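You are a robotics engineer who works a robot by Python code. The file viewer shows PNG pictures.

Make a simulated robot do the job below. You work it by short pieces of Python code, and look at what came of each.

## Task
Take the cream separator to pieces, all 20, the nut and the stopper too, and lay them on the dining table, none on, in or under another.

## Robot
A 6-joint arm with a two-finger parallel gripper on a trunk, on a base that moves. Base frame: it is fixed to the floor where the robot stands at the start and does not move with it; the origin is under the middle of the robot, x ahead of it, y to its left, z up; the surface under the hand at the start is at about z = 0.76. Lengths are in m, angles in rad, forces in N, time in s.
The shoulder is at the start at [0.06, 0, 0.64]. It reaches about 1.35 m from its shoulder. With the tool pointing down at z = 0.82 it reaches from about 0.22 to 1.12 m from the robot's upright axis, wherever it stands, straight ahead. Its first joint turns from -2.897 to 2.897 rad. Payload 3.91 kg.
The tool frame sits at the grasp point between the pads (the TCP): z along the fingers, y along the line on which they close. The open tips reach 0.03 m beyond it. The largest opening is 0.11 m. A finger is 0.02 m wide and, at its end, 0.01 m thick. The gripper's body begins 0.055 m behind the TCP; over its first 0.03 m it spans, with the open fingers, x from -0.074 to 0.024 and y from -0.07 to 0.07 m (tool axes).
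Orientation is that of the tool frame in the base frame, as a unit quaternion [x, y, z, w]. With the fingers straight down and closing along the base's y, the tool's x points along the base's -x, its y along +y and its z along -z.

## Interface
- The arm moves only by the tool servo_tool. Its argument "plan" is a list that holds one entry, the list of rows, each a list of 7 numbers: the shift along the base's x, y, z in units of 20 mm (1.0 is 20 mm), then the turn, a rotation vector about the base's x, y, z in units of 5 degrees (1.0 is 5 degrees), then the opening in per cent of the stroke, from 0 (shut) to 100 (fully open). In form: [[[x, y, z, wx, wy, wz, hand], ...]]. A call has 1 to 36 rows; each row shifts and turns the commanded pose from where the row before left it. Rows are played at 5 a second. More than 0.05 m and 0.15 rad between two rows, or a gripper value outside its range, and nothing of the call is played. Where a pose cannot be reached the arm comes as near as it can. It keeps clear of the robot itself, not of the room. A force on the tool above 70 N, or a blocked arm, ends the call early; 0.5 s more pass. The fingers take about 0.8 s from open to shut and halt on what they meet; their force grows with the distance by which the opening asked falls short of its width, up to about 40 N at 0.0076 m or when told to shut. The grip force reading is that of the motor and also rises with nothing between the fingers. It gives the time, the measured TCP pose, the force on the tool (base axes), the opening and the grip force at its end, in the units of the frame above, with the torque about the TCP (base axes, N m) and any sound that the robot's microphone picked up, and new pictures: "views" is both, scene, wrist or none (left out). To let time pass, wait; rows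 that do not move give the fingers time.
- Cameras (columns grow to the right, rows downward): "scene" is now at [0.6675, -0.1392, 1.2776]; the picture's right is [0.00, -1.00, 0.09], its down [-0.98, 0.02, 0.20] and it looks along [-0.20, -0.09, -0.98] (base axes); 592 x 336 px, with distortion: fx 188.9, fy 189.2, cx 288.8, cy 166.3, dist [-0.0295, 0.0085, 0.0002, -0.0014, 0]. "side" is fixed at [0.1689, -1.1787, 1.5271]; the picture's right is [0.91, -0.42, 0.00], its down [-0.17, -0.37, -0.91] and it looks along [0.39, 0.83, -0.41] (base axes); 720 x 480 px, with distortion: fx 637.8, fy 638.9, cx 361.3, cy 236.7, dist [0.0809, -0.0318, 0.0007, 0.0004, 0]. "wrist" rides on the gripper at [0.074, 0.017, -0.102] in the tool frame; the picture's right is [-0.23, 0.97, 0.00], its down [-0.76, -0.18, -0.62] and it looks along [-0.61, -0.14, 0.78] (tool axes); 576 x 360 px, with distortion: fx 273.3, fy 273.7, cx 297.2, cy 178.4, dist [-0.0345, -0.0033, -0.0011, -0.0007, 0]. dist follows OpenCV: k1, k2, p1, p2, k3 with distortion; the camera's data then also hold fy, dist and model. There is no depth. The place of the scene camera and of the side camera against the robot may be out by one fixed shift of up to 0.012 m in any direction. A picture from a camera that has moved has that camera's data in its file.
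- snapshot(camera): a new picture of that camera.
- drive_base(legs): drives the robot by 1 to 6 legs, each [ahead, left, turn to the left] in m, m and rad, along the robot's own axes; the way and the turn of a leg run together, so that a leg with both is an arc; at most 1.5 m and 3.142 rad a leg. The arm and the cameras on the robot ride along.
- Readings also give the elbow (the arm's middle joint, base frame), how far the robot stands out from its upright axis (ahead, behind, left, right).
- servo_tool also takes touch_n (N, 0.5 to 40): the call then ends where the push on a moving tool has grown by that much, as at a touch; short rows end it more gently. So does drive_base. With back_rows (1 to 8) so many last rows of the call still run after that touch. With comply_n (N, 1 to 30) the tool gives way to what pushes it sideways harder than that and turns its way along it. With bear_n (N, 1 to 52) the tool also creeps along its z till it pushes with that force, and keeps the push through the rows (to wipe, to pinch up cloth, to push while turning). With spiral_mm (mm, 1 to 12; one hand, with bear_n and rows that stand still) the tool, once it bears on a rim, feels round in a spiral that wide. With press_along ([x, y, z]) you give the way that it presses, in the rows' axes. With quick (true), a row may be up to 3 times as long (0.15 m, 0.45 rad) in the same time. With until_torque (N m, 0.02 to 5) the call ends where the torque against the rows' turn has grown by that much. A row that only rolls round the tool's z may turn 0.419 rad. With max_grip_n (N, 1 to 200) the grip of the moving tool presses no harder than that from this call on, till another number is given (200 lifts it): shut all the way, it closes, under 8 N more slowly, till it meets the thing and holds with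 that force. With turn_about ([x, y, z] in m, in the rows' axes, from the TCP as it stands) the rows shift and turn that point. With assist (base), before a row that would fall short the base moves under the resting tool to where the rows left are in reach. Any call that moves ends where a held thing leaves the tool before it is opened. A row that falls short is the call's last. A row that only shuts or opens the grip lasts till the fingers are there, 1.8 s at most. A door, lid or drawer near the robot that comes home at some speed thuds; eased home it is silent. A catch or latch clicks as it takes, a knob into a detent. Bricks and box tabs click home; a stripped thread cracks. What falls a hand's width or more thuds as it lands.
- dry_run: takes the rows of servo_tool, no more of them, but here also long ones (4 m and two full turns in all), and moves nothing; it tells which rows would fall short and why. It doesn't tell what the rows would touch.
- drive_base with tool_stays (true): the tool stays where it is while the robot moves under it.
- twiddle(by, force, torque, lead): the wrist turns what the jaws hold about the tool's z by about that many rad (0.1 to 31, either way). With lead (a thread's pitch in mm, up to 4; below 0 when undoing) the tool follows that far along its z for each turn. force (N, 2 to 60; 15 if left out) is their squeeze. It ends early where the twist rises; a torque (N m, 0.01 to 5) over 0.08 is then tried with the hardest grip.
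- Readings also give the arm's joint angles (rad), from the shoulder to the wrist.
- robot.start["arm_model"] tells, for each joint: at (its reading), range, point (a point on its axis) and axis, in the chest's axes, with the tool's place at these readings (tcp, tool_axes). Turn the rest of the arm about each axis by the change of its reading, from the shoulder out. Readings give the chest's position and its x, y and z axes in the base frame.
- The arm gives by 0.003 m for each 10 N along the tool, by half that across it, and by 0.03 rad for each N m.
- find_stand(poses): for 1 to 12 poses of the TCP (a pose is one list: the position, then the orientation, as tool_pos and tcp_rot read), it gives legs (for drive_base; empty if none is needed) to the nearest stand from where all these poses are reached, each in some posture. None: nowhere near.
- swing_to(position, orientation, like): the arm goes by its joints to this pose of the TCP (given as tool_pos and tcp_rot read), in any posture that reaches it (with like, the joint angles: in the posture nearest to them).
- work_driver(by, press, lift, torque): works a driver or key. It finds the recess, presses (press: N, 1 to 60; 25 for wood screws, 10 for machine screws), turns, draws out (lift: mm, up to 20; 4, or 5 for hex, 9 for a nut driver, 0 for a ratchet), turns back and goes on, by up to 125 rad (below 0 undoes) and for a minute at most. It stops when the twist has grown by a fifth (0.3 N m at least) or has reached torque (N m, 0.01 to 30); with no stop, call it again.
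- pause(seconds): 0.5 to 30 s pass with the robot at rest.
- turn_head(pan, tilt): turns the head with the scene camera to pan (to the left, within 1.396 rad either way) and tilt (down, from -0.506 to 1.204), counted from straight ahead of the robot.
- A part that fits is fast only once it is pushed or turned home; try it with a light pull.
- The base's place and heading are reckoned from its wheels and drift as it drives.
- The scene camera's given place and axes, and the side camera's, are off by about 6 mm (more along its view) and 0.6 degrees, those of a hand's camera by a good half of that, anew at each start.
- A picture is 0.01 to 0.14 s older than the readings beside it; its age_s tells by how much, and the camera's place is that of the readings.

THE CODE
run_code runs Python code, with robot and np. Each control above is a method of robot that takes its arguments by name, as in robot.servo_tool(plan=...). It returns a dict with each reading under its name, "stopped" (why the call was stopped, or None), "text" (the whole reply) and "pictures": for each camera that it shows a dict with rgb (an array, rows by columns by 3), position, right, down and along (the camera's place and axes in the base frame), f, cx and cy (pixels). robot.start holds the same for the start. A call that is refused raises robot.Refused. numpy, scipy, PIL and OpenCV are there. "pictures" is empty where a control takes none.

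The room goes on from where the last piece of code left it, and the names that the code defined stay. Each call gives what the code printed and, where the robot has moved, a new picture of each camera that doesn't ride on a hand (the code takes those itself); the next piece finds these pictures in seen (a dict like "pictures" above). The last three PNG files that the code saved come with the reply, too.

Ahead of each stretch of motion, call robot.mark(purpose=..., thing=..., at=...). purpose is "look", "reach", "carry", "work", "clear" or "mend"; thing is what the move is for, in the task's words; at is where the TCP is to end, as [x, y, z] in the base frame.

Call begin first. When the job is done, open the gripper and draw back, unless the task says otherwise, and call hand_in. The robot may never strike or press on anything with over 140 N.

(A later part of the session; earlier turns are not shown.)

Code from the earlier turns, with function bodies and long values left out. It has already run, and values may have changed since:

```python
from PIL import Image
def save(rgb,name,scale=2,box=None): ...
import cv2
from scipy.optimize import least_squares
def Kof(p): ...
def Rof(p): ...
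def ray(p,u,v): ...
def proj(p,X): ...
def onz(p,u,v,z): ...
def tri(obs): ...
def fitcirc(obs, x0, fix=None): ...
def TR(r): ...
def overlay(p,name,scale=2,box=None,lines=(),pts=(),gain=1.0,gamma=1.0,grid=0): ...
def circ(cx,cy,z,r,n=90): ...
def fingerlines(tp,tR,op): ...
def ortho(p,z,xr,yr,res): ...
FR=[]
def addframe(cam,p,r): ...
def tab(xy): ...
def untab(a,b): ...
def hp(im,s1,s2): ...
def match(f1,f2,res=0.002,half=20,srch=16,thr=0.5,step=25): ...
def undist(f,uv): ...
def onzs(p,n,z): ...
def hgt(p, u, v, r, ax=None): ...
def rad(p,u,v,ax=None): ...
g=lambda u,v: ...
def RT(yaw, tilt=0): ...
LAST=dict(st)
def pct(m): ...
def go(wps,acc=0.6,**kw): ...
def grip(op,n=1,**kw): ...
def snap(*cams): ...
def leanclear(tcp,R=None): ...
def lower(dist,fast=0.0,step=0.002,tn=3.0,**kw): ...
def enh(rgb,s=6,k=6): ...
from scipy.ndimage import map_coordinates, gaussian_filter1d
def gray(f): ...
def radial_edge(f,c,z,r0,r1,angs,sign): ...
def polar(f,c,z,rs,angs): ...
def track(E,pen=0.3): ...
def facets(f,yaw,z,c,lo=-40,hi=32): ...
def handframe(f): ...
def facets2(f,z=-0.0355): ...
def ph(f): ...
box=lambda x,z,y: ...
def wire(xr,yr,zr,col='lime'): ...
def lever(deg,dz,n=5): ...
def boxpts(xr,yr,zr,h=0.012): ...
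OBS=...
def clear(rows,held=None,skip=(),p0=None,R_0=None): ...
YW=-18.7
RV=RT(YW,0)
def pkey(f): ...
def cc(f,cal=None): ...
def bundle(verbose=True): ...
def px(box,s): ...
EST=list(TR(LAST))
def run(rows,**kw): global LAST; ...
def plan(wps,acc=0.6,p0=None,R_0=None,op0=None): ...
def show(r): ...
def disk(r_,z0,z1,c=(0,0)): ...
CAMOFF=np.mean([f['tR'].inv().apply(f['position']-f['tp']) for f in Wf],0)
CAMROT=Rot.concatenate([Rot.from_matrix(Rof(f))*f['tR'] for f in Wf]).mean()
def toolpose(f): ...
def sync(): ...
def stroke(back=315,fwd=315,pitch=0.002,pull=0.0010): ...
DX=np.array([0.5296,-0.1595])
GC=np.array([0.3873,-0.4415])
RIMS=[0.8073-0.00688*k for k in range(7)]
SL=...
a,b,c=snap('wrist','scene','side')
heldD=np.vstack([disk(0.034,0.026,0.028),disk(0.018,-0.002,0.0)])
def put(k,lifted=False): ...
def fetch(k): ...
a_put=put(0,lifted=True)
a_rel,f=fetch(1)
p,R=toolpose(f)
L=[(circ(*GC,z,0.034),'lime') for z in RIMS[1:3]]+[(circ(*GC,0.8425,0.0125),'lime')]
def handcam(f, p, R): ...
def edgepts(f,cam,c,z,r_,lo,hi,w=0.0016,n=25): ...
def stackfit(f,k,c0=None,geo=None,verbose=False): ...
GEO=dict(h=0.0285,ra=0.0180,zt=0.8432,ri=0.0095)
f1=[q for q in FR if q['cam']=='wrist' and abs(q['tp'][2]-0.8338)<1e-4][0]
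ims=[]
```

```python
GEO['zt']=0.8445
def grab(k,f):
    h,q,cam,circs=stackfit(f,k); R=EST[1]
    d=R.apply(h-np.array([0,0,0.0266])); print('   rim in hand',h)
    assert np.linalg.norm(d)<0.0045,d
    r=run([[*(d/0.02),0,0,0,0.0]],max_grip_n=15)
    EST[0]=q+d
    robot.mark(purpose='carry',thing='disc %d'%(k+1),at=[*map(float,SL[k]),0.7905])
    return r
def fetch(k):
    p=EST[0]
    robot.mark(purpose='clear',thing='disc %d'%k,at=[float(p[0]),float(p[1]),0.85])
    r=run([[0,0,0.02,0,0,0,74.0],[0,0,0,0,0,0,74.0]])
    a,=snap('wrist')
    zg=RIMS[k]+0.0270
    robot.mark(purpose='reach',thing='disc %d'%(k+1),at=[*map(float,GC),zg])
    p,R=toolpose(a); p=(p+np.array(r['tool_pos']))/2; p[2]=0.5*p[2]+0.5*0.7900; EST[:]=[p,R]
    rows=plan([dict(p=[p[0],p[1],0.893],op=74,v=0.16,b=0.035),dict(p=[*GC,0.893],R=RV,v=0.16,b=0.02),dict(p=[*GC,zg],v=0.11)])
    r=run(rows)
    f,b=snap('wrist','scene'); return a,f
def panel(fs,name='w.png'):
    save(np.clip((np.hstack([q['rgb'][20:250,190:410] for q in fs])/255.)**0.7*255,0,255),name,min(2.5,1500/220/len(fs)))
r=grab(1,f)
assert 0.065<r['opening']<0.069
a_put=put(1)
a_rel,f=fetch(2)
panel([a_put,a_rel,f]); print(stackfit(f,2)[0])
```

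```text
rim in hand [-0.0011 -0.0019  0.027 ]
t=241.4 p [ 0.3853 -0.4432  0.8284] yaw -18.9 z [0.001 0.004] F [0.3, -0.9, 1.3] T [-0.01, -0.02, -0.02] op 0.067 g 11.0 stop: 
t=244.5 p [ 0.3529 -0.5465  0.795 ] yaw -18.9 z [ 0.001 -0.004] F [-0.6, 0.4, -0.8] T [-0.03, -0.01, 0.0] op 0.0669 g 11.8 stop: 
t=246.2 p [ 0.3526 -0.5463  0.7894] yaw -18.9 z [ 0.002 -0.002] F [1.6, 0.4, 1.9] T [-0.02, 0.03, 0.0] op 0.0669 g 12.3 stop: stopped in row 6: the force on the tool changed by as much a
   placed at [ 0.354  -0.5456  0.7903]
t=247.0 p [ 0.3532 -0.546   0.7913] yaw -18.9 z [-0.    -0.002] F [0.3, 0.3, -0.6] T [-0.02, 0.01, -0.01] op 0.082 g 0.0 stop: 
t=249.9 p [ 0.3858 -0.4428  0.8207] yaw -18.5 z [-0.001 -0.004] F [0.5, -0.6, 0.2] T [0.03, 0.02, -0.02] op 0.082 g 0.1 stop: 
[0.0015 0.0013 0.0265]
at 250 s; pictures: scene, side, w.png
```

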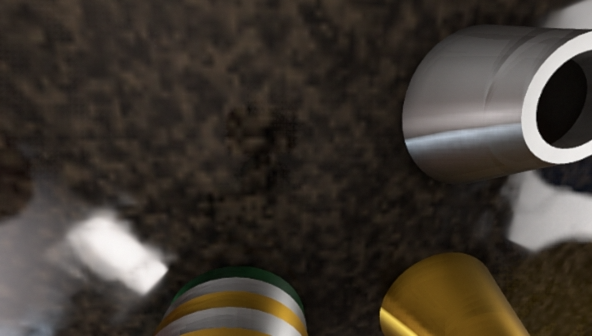

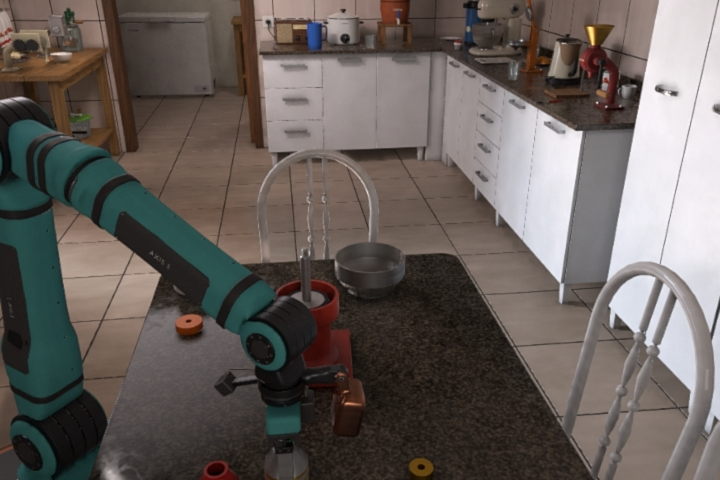

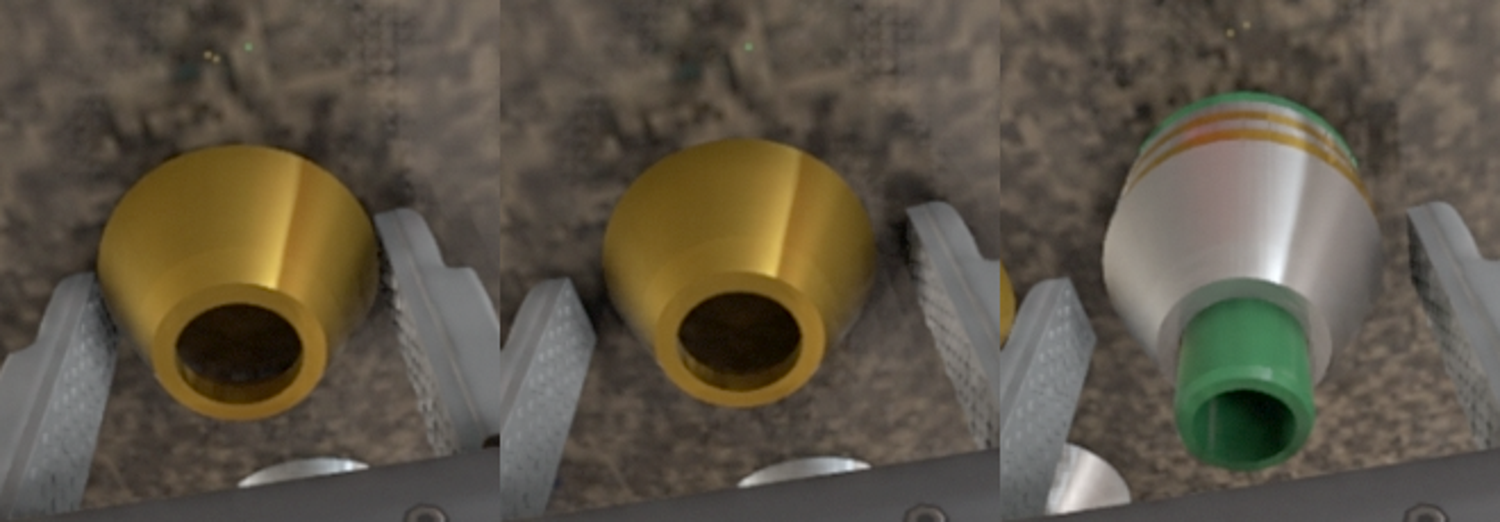

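```python
out=[]
for k in (2,3):
    r=grab(k,f)
    assert 0.065<r['opening']<0.069
    a_put=put(k); assert a_put is not None
    a_rel,f=fetch(k+1); out+=[a_rel,f]
panel(out); print(stackfit(f,4)[0])
```

```text
rim in hand [0.0015 0.0013 0.0265]
t=251.3 p [ 0.3872 -0.4409  0.8211] yaw -18.5 z [-0.    -0.002] F [-0.2, -1.1, 0.8] T [0.01, 0.02, 0.02] op 0.0672 g 10.6 stop: 
t=254.9 p [ 0.2511 -0.5122  0.7959] yaw -18.4 z [ 0.006 -0.003] F [-0.5, 0.0, -0.9] T [0.0, 0.01, 0.02] op 0.0666 g 12.1 stop: 
t=256.7 p [ 0.2515 -0.5116  0.7897] yaw -18.3 z [-0.002  0.   ] F [-0.2, 1.0, 0.0] T [-0.08, 0.01, 0.01] op 0.0666 g 11.7 stop: stopped in row 6: the force on the tool changed by as much a
   placed at [ 0.2518 -0.5117  0.7909]
t=257.4 p [ 0.2513 -0.5115  0.7902] yaw -18.3 z [-0.004  0.001] F [0.0, 0.1, -0.7] T [-0.04, 0.01, -0.03] op 0.0817 g 0.1 stop: 
t=260.7 p [ 0.3868 -0.441   0.815 ] yaw -19.0 z [-0.    -0.002] F [0.5, -0.7, 0.3] T [0.02, -0.01, 0.01] op 0.0817 g 0.1 stop: 
   rim in hand [-0.0002 -0.0003  0.0272]
t=262.7 p [ 0.3871 -0.4413  0.8126] yaw -18.9 z [ 0.004 -0.001] F [0.1, -0.7, 0.4] T [0.01, 0.01, -0.01] op 0.067 g 11.6 stop: 
t=265.8 p [ 0.4854 -0.4709  0.7964] yaw -18.9 z [-0.003 -0.006] F [-0.5, 0.2, 0.1] T [0.02, 0.03, -0.04] op 0.067 g 11.8 stop: 
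t=267.7 p [ 0.4842 -0.4726  0.7902] yaw -18.8 z [ 0.002 -0.   ] F [0.8, -0.4, -0.7] T [0.02, -0.02, 0.01] op 0.067 g 11.1 stop: stopped in row 6: the force on the tool changed by as much a
   placed at [ 0.4862 -0.4715  0.7902]
t=268.4 p [ 0.4841 -0.4728  0.7901] yaw -18.8 z [-0.001 -0.006] F [0.0, 0.4, 1.2] T [0.06, 0.0, 0.0] op 0.0807 g 0.1 stop: 
t=271.3 p [ 0.3893 -0.4423  0.8054] yaw -18.8 z [ 0.002 -0.   ] F [-0.2, -0.2, -0.6] T [0.04, -0.02, 0.0] op 0.0807 g 0.1 stop: 
[ 0.0006 -0.0009  0.027 ]
at 271 s; pictures: scene, side, w.png
```

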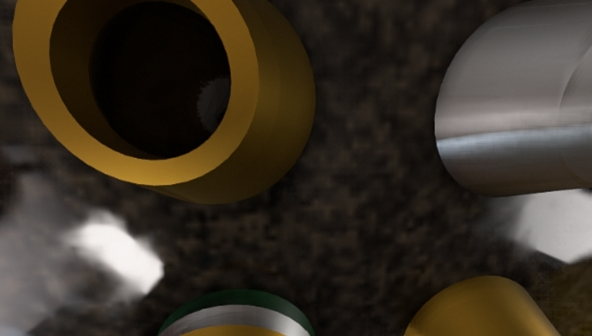

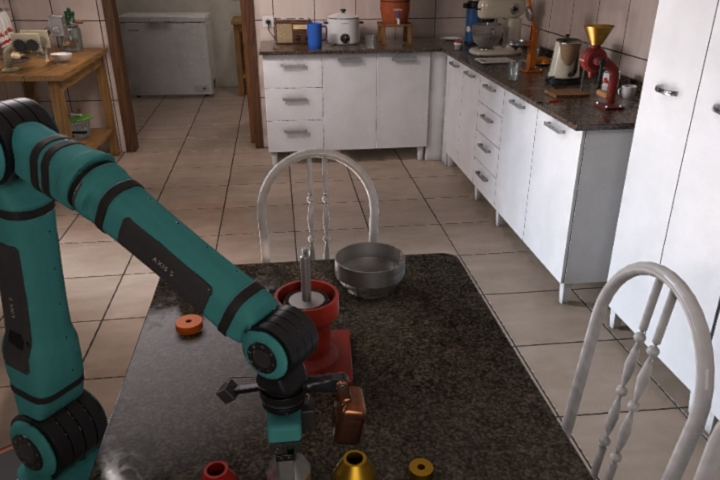

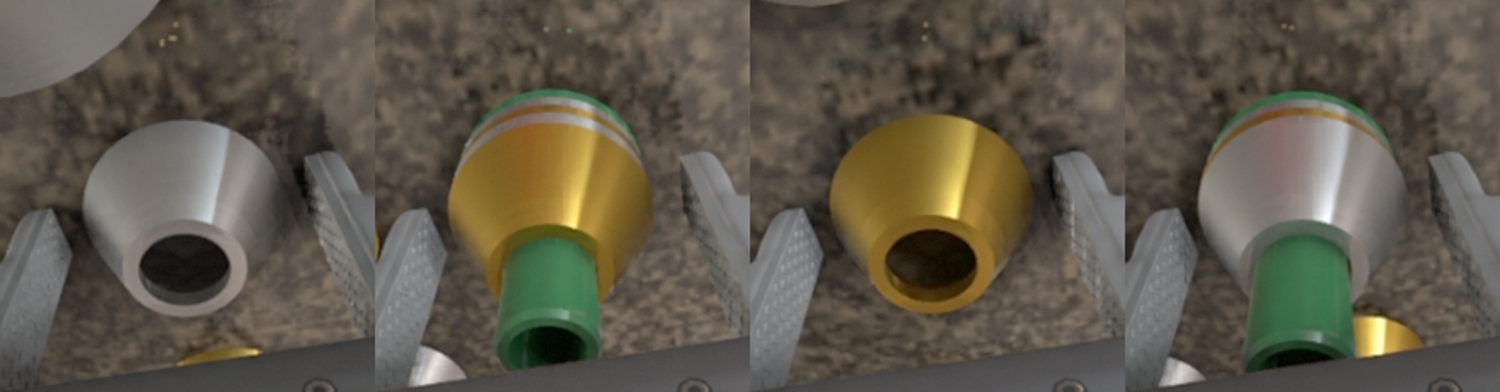

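```python
out=[]
r=grab(4,f); assert 0.065<r['opening']<0.069
a_put=put(4); assert a_put is not None
a_rel,f=fetch(5); out+=[a_rel,f]
GEO['zt']=0.8445
h,q,cam,circs=stackfit(f,5,verbose=True); print(h,q)
panel(out)
b=FR[-1]
overlay(cam,'w2.png',7,(215,55,375,170),[(circ(*GC,RIMS[5],0.034),'red'),(circ(*GC,RIMS[6],0.034),'red'),(circ(*GC,0.7595,0.034),'blue'),(circ(*GC,0.7595,0.036),'yellow')],gamma=0.6)
overlay(cc(b),'c.png',7,(150,270,330,336),gamma=0.5)
```

```text
rim in hand [ 0.0006 -0.0009  0.027 ]
t=272.7 p [ 0.3873 -0.4421  0.8069] yaw -18.8 z [-0.001  0.004] F [-0.6, 0.0, 2.4] T [0.03, -0.02, 0.04] op 0.0668 g 11.6 stop: 
t=276.2 p [ 0.5213 -0.3671  0.7931] yaw -18.8 z [0. 0.] F [-1.1, -0.4, -0.6] T [0.02, 0.02, 0.0] op 0.0668 g 12.4 stop: 
t=277.9 p [ 0.521  -0.3671  0.7898] yaw -18.8 z [-0.002  0.   ] F [0.0, -0.1, 1.0] T [0.0, 0.01, -0.02] op 0.0668 g 12.4 stop: stopped in row 6: the force on the tool changed by as much a
   placed at [ 0.5218 -0.3671  0.7909]
t=278.6 p [ 0.5207 -0.3675  0.7896] yaw -18.8 z [ 0.006 -0.003] F [-0.1, 0.2, -0.1] T [0.0, 0.02, 0.0] op 0.0808 g 0.0 stop: 
t=282.0 p [ 0.3861 -0.441   0.8008] yaw -18.3 z [-0.002  0.002] F [-0.4, -0.3, -0.3] T [0.01, -0.04, 0.04] op 0.0807 g 0.1 stop: 
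[(25, 0.07), (22, 0.11), (25, -0.28), (11, -0.27), (15, -0.1)]
[-0.0021 -0.001   0.0293] [ 0.3857 -0.44    0.8022]
at 282 s; pictures: scene, side, w.png, w2.png, c.png
```

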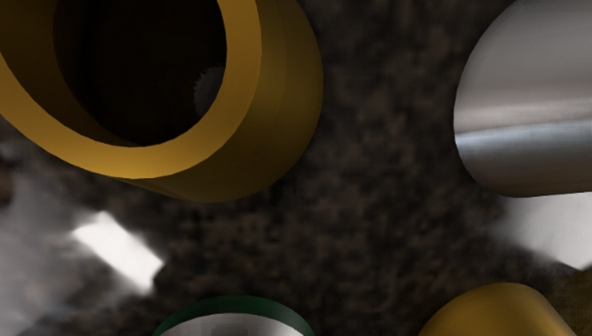

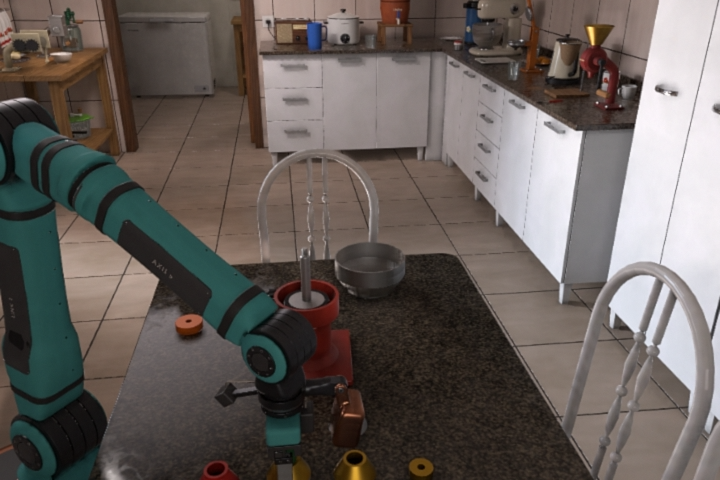

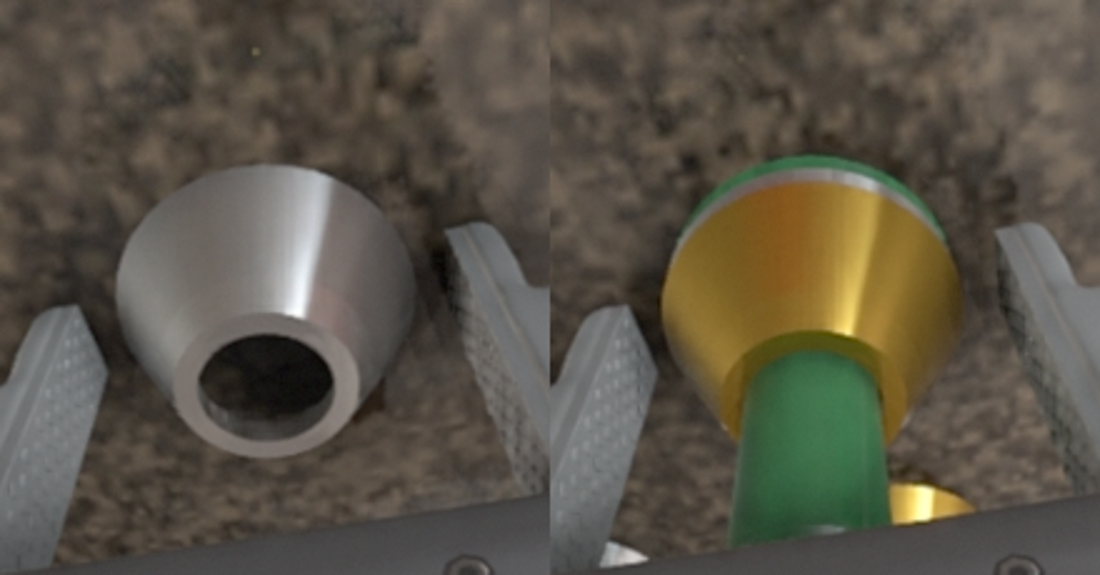

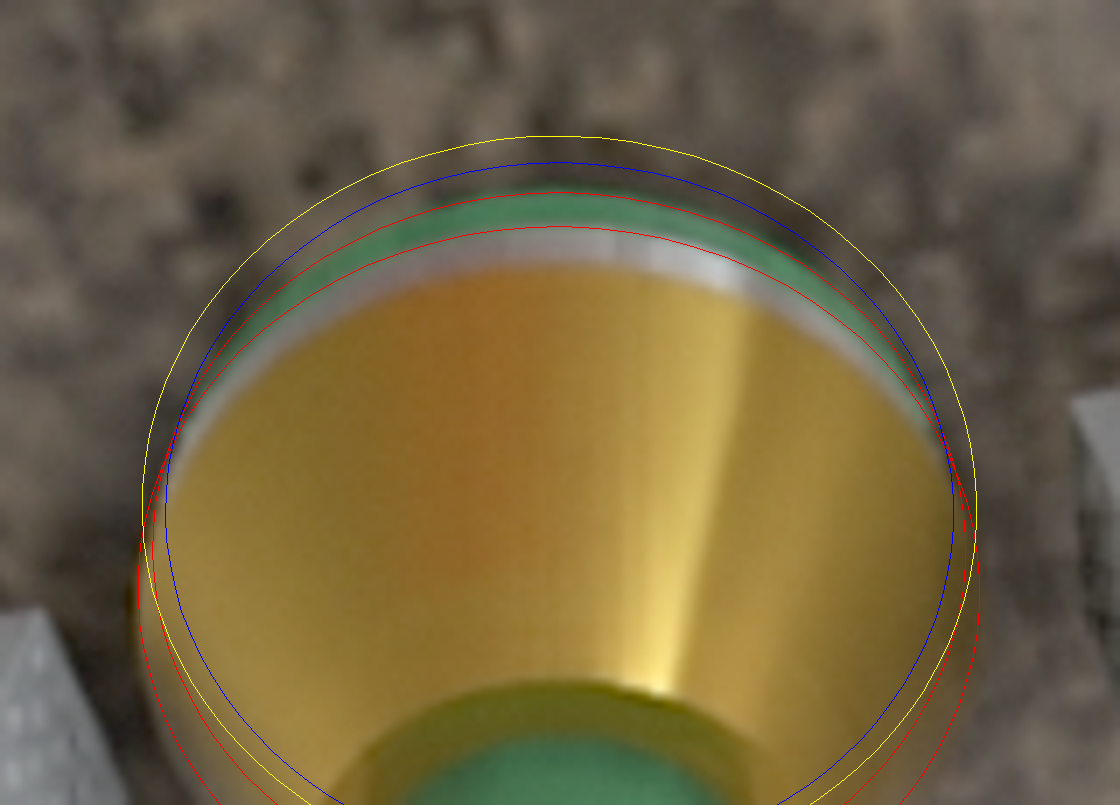

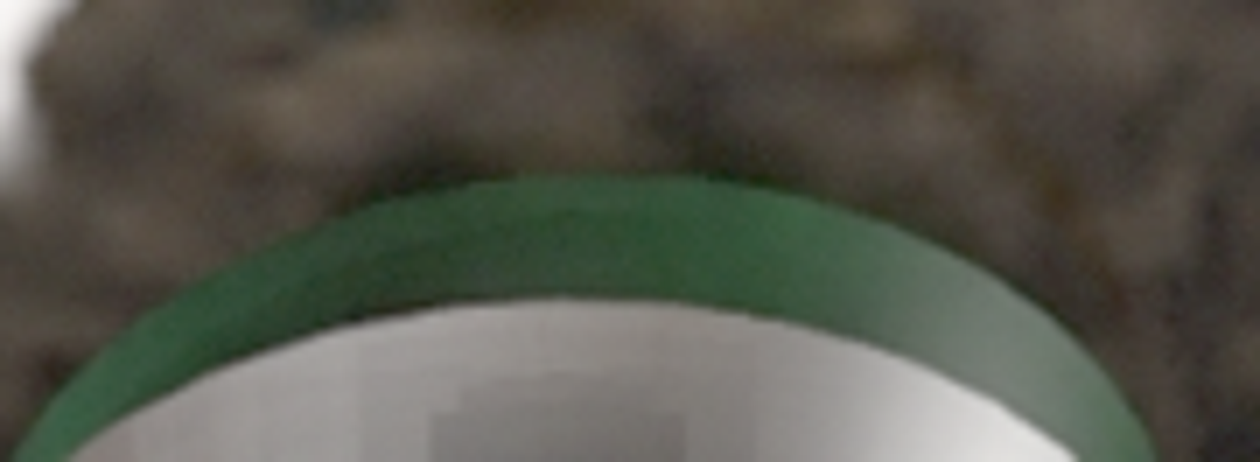

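```python
def stackfit(f,k,verbose=False):
    p,R=toolpose(f); geo=GEO
    rims=RIMS[k:k+2]+([0.7593] if k>=5 else [])
    circs=[(z,0.034,130,230) for z in rims]+[(RIMS[k],0.034,235,275),(RIMS[k],0.034,85,125),(RIMS[k]+geo['h'],geo['ra'],120,240)]
    I=np.log(np.asarray(f['rgb']).astype(float)+12); I=cv2.GaussianBlur(I,(0,0),0.8)
    Gm=np.sqrt((cv2.Sobel(I,cv2.CV_64F,1,0)**2+cv2.Sobel(I,cv2.CV_64F,0,1)**2).sum(2))
    Pw=np.vstack([np.c_[GC[0]+r_*np.cos(t),GC[1]+r_*np.sin(t),np.full(len(t),z)] for z,r_,lo,hi in circs for t in [np.radians(np.linspace(lo,hi,20)+YW)]])
    cam=handcam(f,p,R); best=(-1,None)
    for dx in np.arange(-0.006,0.0061,0.0005):
        for dy in np.arange(-0.004,0.0041,0.0005):
            x=R.apply([dx,dy,0]); uv=proj(cam,Pw-x); s=np.minimum(map_coordinates(Gm,[uv[:,1],uv[:,0]],order=1),1.2).sum()
            if s>best[0]: best=(s,x)
    x=best[1]
    for it in range(2):
        cam=handcam(f,p+x,R); E=[(z,r_,edgepts(f,cam,GC,z,r_,lo,hi,0.0010)) for z,r_,lo,hi in circs]
        def res(x):
            cam=handcam(f,p+x,R); o=[]
            for z,r_,e in E:
                if not e: continue
                t=np.array([q[0] for q in e]);P=np.array([q[1] for q in e])
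                a0=proj(cam,np.c_[GC[0]+r_*np.cos(t),GC[1]+r_*np.sin(t),np.full(len(t),z)]);a1=proj(cam,np.c_[GC[0]+r_*np.cos(t+.01),GC[1]+r_*np.sin(t+.01),np.full(len(t),z)])
                tn=(a1-a0)/np.linalg.norm(a1-a0,axis=1)[:,None]; o.append((P-a0)[:,0]*-tn[:,1]+(P-a0)[:,1]*tn[:,0])
            return o
        x=least_squares(lambda x:np.r_[np.concatenate(res(x)),x[2]/0.0006],x,loss='soft_l1',f_scale=0.4,x_scale=0.001).x
    if verbose: print([ (len(o),round(float(np.median(o)),2)) for o in res(x)])
    q=p+x
    return R.inv().apply(np.r_[GC,RIMS[k]]-q),q,handcam(f,q,R),circs
for q_,k in ((f1,0),(f,5)):
    h,q,cam,circs=stackfit(q_,k,verbose=True); print(h,q,toolpose(q_)[0],q_['tp'])
overlay(cam,'w2.png',7,(215,55,375,190),[(circ(*GC,z,r_),'red') for z,r_,*_ in circs],gamma=0.6)
```

```text
[(24, 0.4), (23, -0.32), (21, -0.0), (24, 0.06), (25, -0.08)]
[0.0002 0.     0.0264] [ 0.3874 -0.4416  0.8337] [ 0.3865 -0.4415  0.8341] [ 0.3856 -0.4413  0.8338]
[(23, -0.6), (25, 0.39), (25, 0.3), (25, -0.09), (24, -0.23), (25, -0.19)]
[-0.0037 -0.0011  0.0267] [ 0.3843 -0.4394  0.7996] [ 0.3861 -0.4414  0.8007] [ 0.3861 -0.441   0.8008]
at 282 s; pictures: w2.png
```

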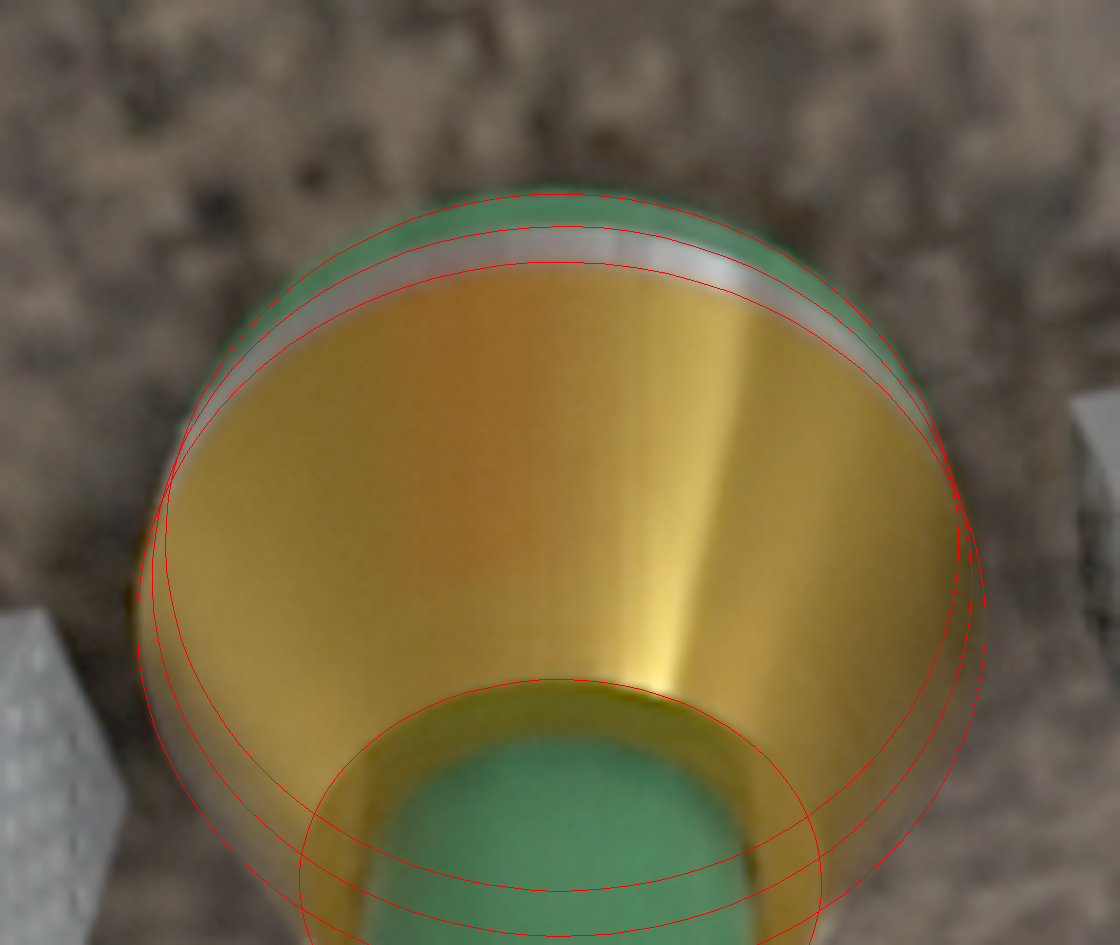

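```python
GC=np.array([0.3893,-0.4434])
out=[]
r=grab(5,f); assert 0.065<r['opening']<0.069
a_put=put(5); assert a_put is not None
RIMS[6]=0.7662
a_rel,f=fetch(6); out+=[a_rel,f]
h,q,cam,circs=stackfit(f,6,verbose=True); print(h,q,toolpose(f)[0])
panel(out)
overlay(cam,'w2.png',6,(205,55,385,190),[(circ(*GC,z,r_),'red') for z,r_,*_ in circs],gamma=0.6)
```

```text
rim in hand [-0.0038 -0.0009  0.0278]
t=283.6 p [ 0.3907 -0.4443  0.799 ] yaw -18.5 z [-0.003  0.007] F [0.0, -0.5, -0.5] T [0.02, -0.01, 0.0] op 0.0671 g 11.6 stop: 
t=286.9 p [ 0.4184 -0.3354  0.7939] yaw -18.6 z [-0.005  0.005] F [0.2, 0.8, -0.3] T [0.03, -0.02, -0.02] op 0.0671 g 12.5 stop: 
t=288.5 p [ 0.4183 -0.3363  0.7899] yaw -18.5 z [-0.004  0.001] F [0.2, 1.4, 0.5] T [-0.07, 0.0, 0.0] op 0.0671 g 11.7 stop: stopped in row 5: the force on the tool changed by as much a
   placed at [ 0.4173 -0.3346  0.7905]
t=289.2 p [ 0.4194 -0.3351  0.7919] yaw -18.5 z [-0.006  0.003] F [0.9, 0.7, -0.3] T [0.03, 0.01, -0.03] op 0.0819 g 0.0 stop: 
t=292.5 p [ 0.3891 -0.4436  0.7935] yaw -18.5 z [0.003 0.004] F [-0.2, 0.2, 0.1] T [-0.01, -0.02, -0.01] op 0.0819 g 0.0 stop: 
[(24, 0.9), (23, 0.8), (25, 0.8), (18, 1.0), (25, -0.4)]
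[-0.0011 -0.0001  0.0278] [ 0.3882 -0.443   0.794 ] [ 0.3882 -0.443   0.794 ]
at 292 s; pictures: scene, side, w.png, w2.png
```

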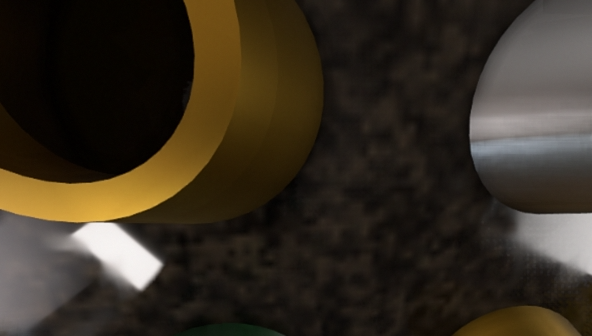

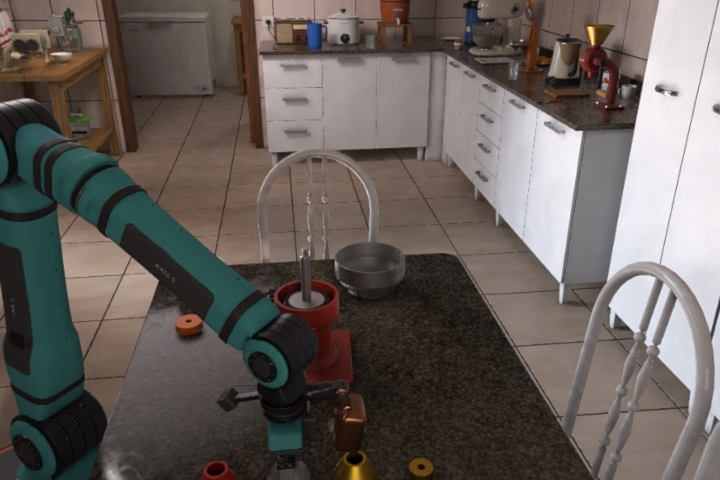

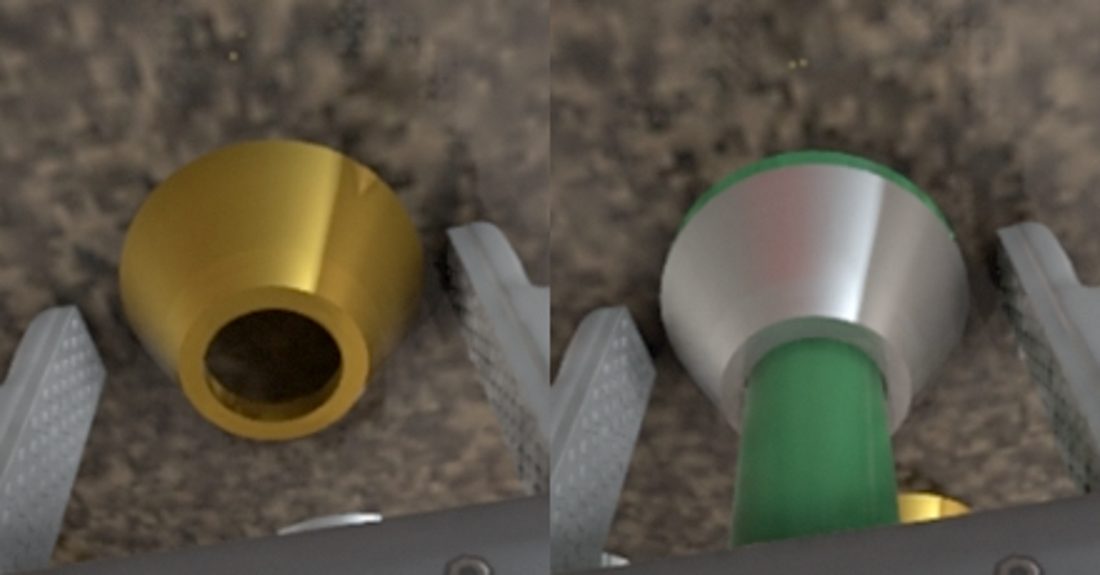

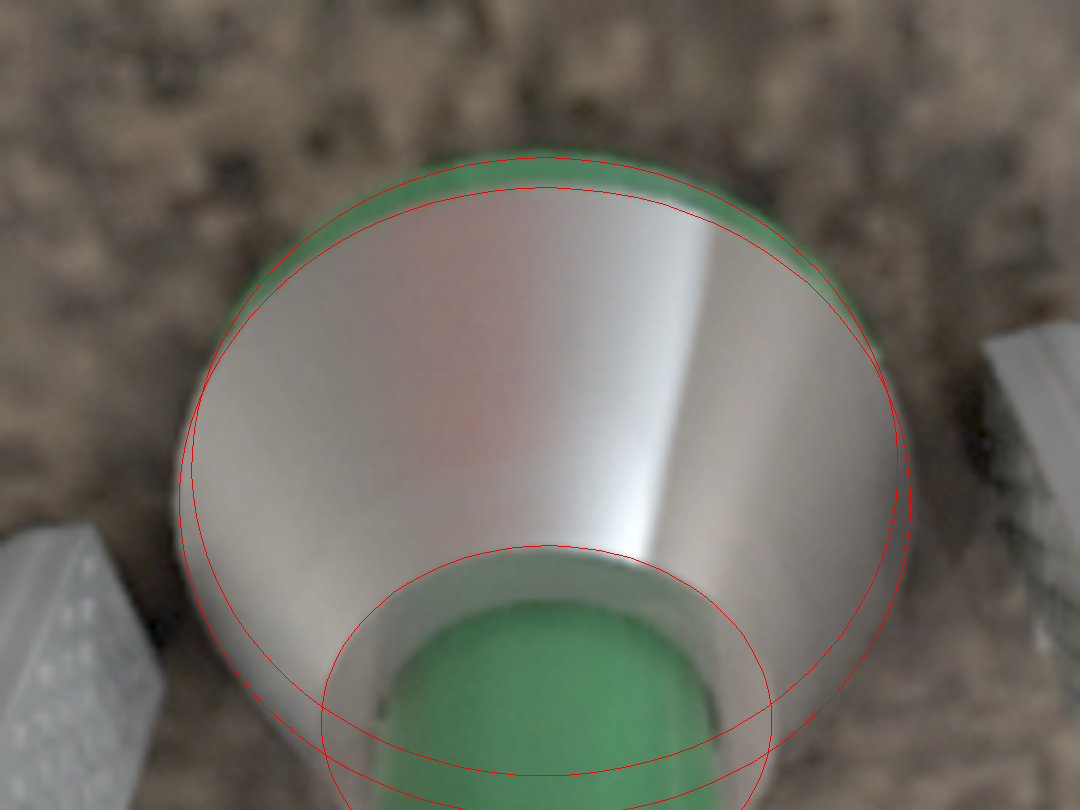

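```python
_ls=least_squares
def least_squares(fun,x0,**kw):
    x0=np.array(x0,float)
    if np.abs(x0).max()<2e-4: x0=x0+3e-4
    return _ls(fun,x0,**kw)
h,q,cam,circs=stackfit(f,6,verbose=True); print(h,q,toolpose(f)[0])
overlay(cam,'w2.png',6,(205,55,385,190),[(circ(*GC,z,r_),'red') for z,r_,*_ in circs],gamma=0.6)
```

```text
[(24, 0.17), (24, -0.01), (25, -0.01), (23, -0.15), (25, -0.18)]
[-0.      0.0002  0.0256] [ 0.3891 -0.4437  0.7918] [ 0.3882 -0.443   0.794 ]
at 292 s; pictures: w2.png
```

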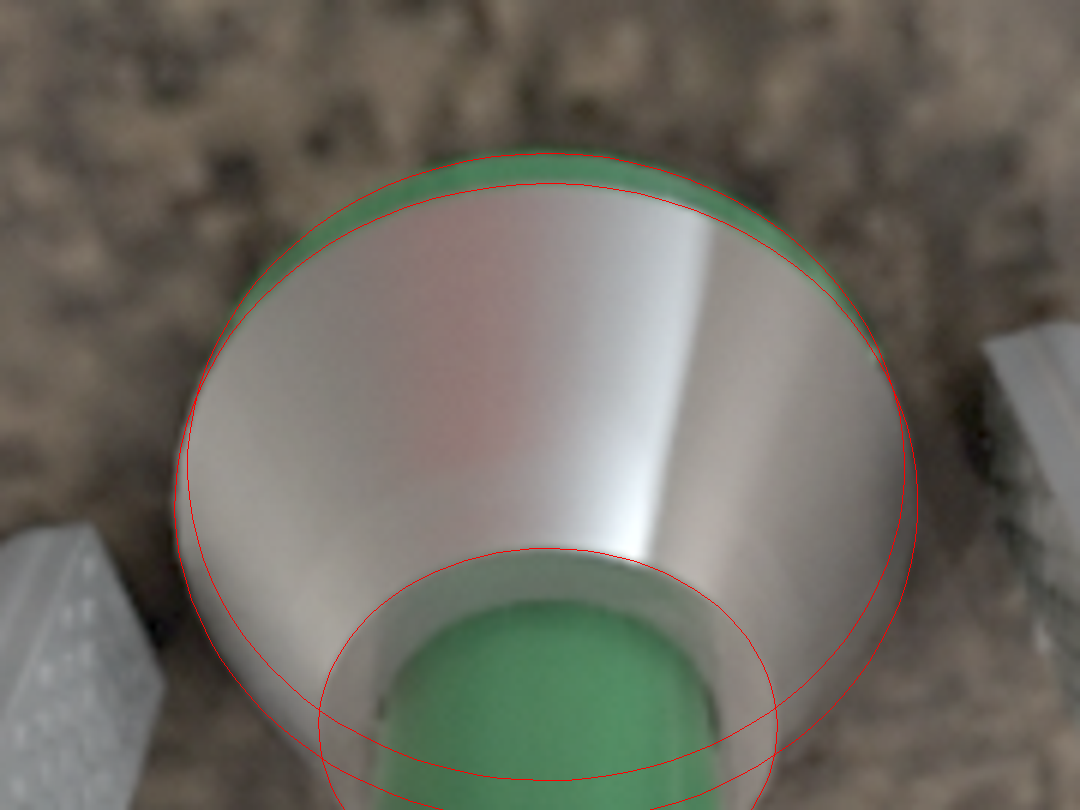

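```python
r=grab(6,f); assert 0.065<r['opening']<0.069
p=EST[0]
r=go([dict(p=p+[0,0,0.008],v=0.04),dict(p=p+[0,0,0.04],v=0.07)])
a,b=snap('wrist','scene')
overlay(cc(a),'w.png',4,(170,20,430,240),[(circ(*GC,0.7593,0.0345),'red')],gamma=0.7)
```

```text
rim in hand [-0.      0.0002  0.0256]
t=294.1 p [ 0.389  -0.4431  0.794 ] yaw -18.6 z [ 0.004 -0.003] F [0.3, -0.1, 0.4] T [0.0, -0.01, 0.01] op 0.0669 g 11.8 stop: 
t=295.9 p [ 0.3901 -0.4424  0.8347] yaw -18.5 z [0.002 0.002] F [-0.4, -0.1, -0.3] T [-0.01, 0.0, 0.0] op 0.0669 g 12.1 stop:
at 296 s; pictures: scene, side, w.png
```

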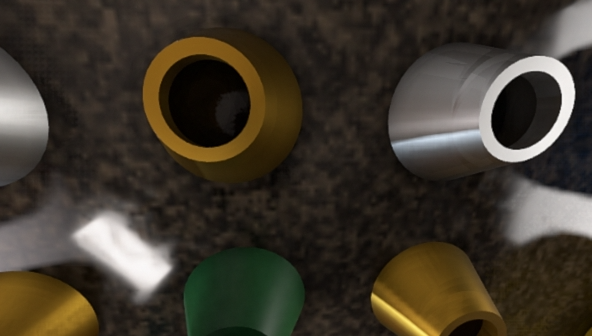

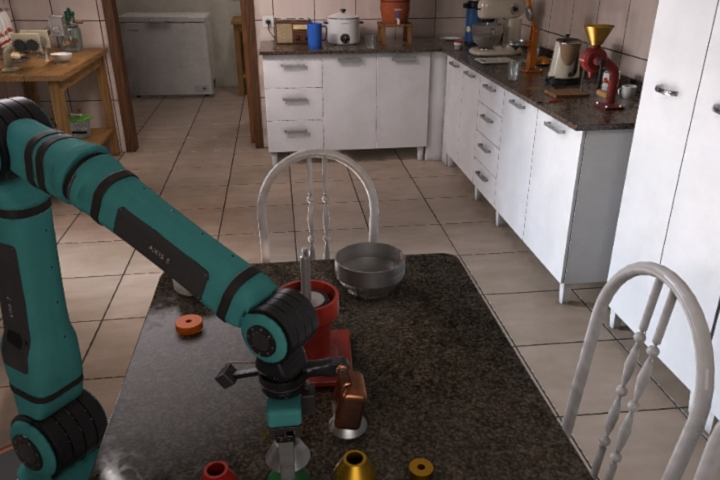

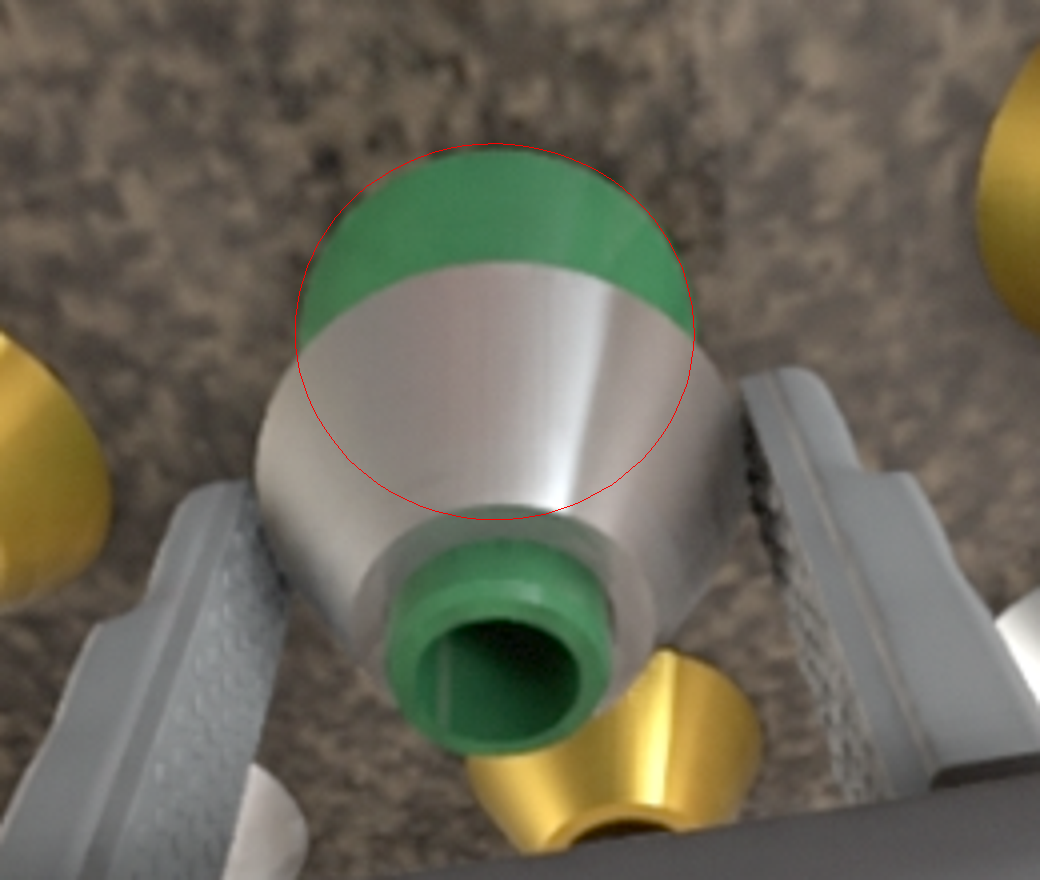

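```python
p=EST[0];T=SL[6]
rows=plan([dict(p=[p[0],p[1],0.900],v=0.12,b=0.014),dict(p=[*T,0.897],v=0.16,b=0.035),dict(p=[*T,0.7955],v=0.13)])
print(clear(rows[5:],heldD,p0=p+np.sum(rows[:5],0)[:3]*0.02,R_0=EST[1]))
r=run(rows); assert r['opening']>0.06
r=run([[0,0,-0.075,0,0,0,0.0]]*6,touch_n=2.0)
robot.mark(purpose='clear',thing='disc 7',at=[*map(float,T),0.85])
r=run([[0,0,0.02,0,0,0,74.0],[0,0,0,0,0,0,74.0]])
a_rel,=snap('wrist')
for k in range(7): OBS['d%d'%k]=(*SL[k],0.034,0.79)
OBS['green']=(*GC,0.0135,0.845)
robot.mark(purpose='reach',thing='drum bottom',at=[*map(float,DX),1.0])
p,R=sync()
rows=plan([dict(p=p+[0,0,0.06],op=74,v=0.2,b=0.03),dict(p=[*(p[:2]+0.2*(DX-p[:2])),1.07],op=45,v=0.23,b=0.08),dict(p=[*DX,1.07],R=RV,op=34,v=0.23,b=0.015),dict(p=[*DX,1.03],v=0.1)])
print(len(rows),clear(rows[:-4],skip=('d6',)))
r=run(rows)
a,b,c=snap('wrist','scene','side')
overlay(cc(a),'w.png',6,(195,5,395,185),gamma=0.6)
overlay(cc(b),'c.png',6,(160,165,345,336),gamma=0.55)
panel([a_rel],'w0.png')
```

```text
[(('held', 'green'), 0.028, 0), (('fing', 'green'), 0.033, 0), (('held', 'red'), 0.042, 6), (('scam', 'green'), 0.056, 8)]
t=299.2 p [ 0.3196 -0.3031  0.7963] yaw -18.5 z [-0.    -0.002] F [0.1, -1.6, 0.0] T [-0.03, 0.0, 0.02] op 0.0669 g 12.4 stop: 
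t=301.0 p [ 0.3196 -0.3038  0.7901] yaw -18.5 z [-0.002  0.   ] F [0.2, -0.5, 0.3] T [0.0, 0.03, -0.02] op 0.0669 g 11.8 stop: stopped in row 6: the force on the tool changed by as much a
t=301.8 p [ 0.3186 -0.3014  0.7914] yaw -18.5 z [-0.002  0.   ] F [-0.2, -0.2, 0.2] T [-0.01, 0.04, -0.01] op 0.0819 g 0.2 stop: 
16 [(('fing', 'red'), 0.025, 0), (('fing', 'post'), 0.032, 11), (('scam', 'd5'), 0.059, 0), (('scam', 'green'), 0.059, 0)]
t=305.4 p [ 0.5291 -0.1596  1.0299] yaw -19.0 z [0.002 0.002] F [-0.2, 0.0, 0.3] T [-0.01, 0.01, -0.03] op 0.0376 g 0.2 stop:
at 305 s; pictures: scene, side, w.png, c.png, w0.png
```

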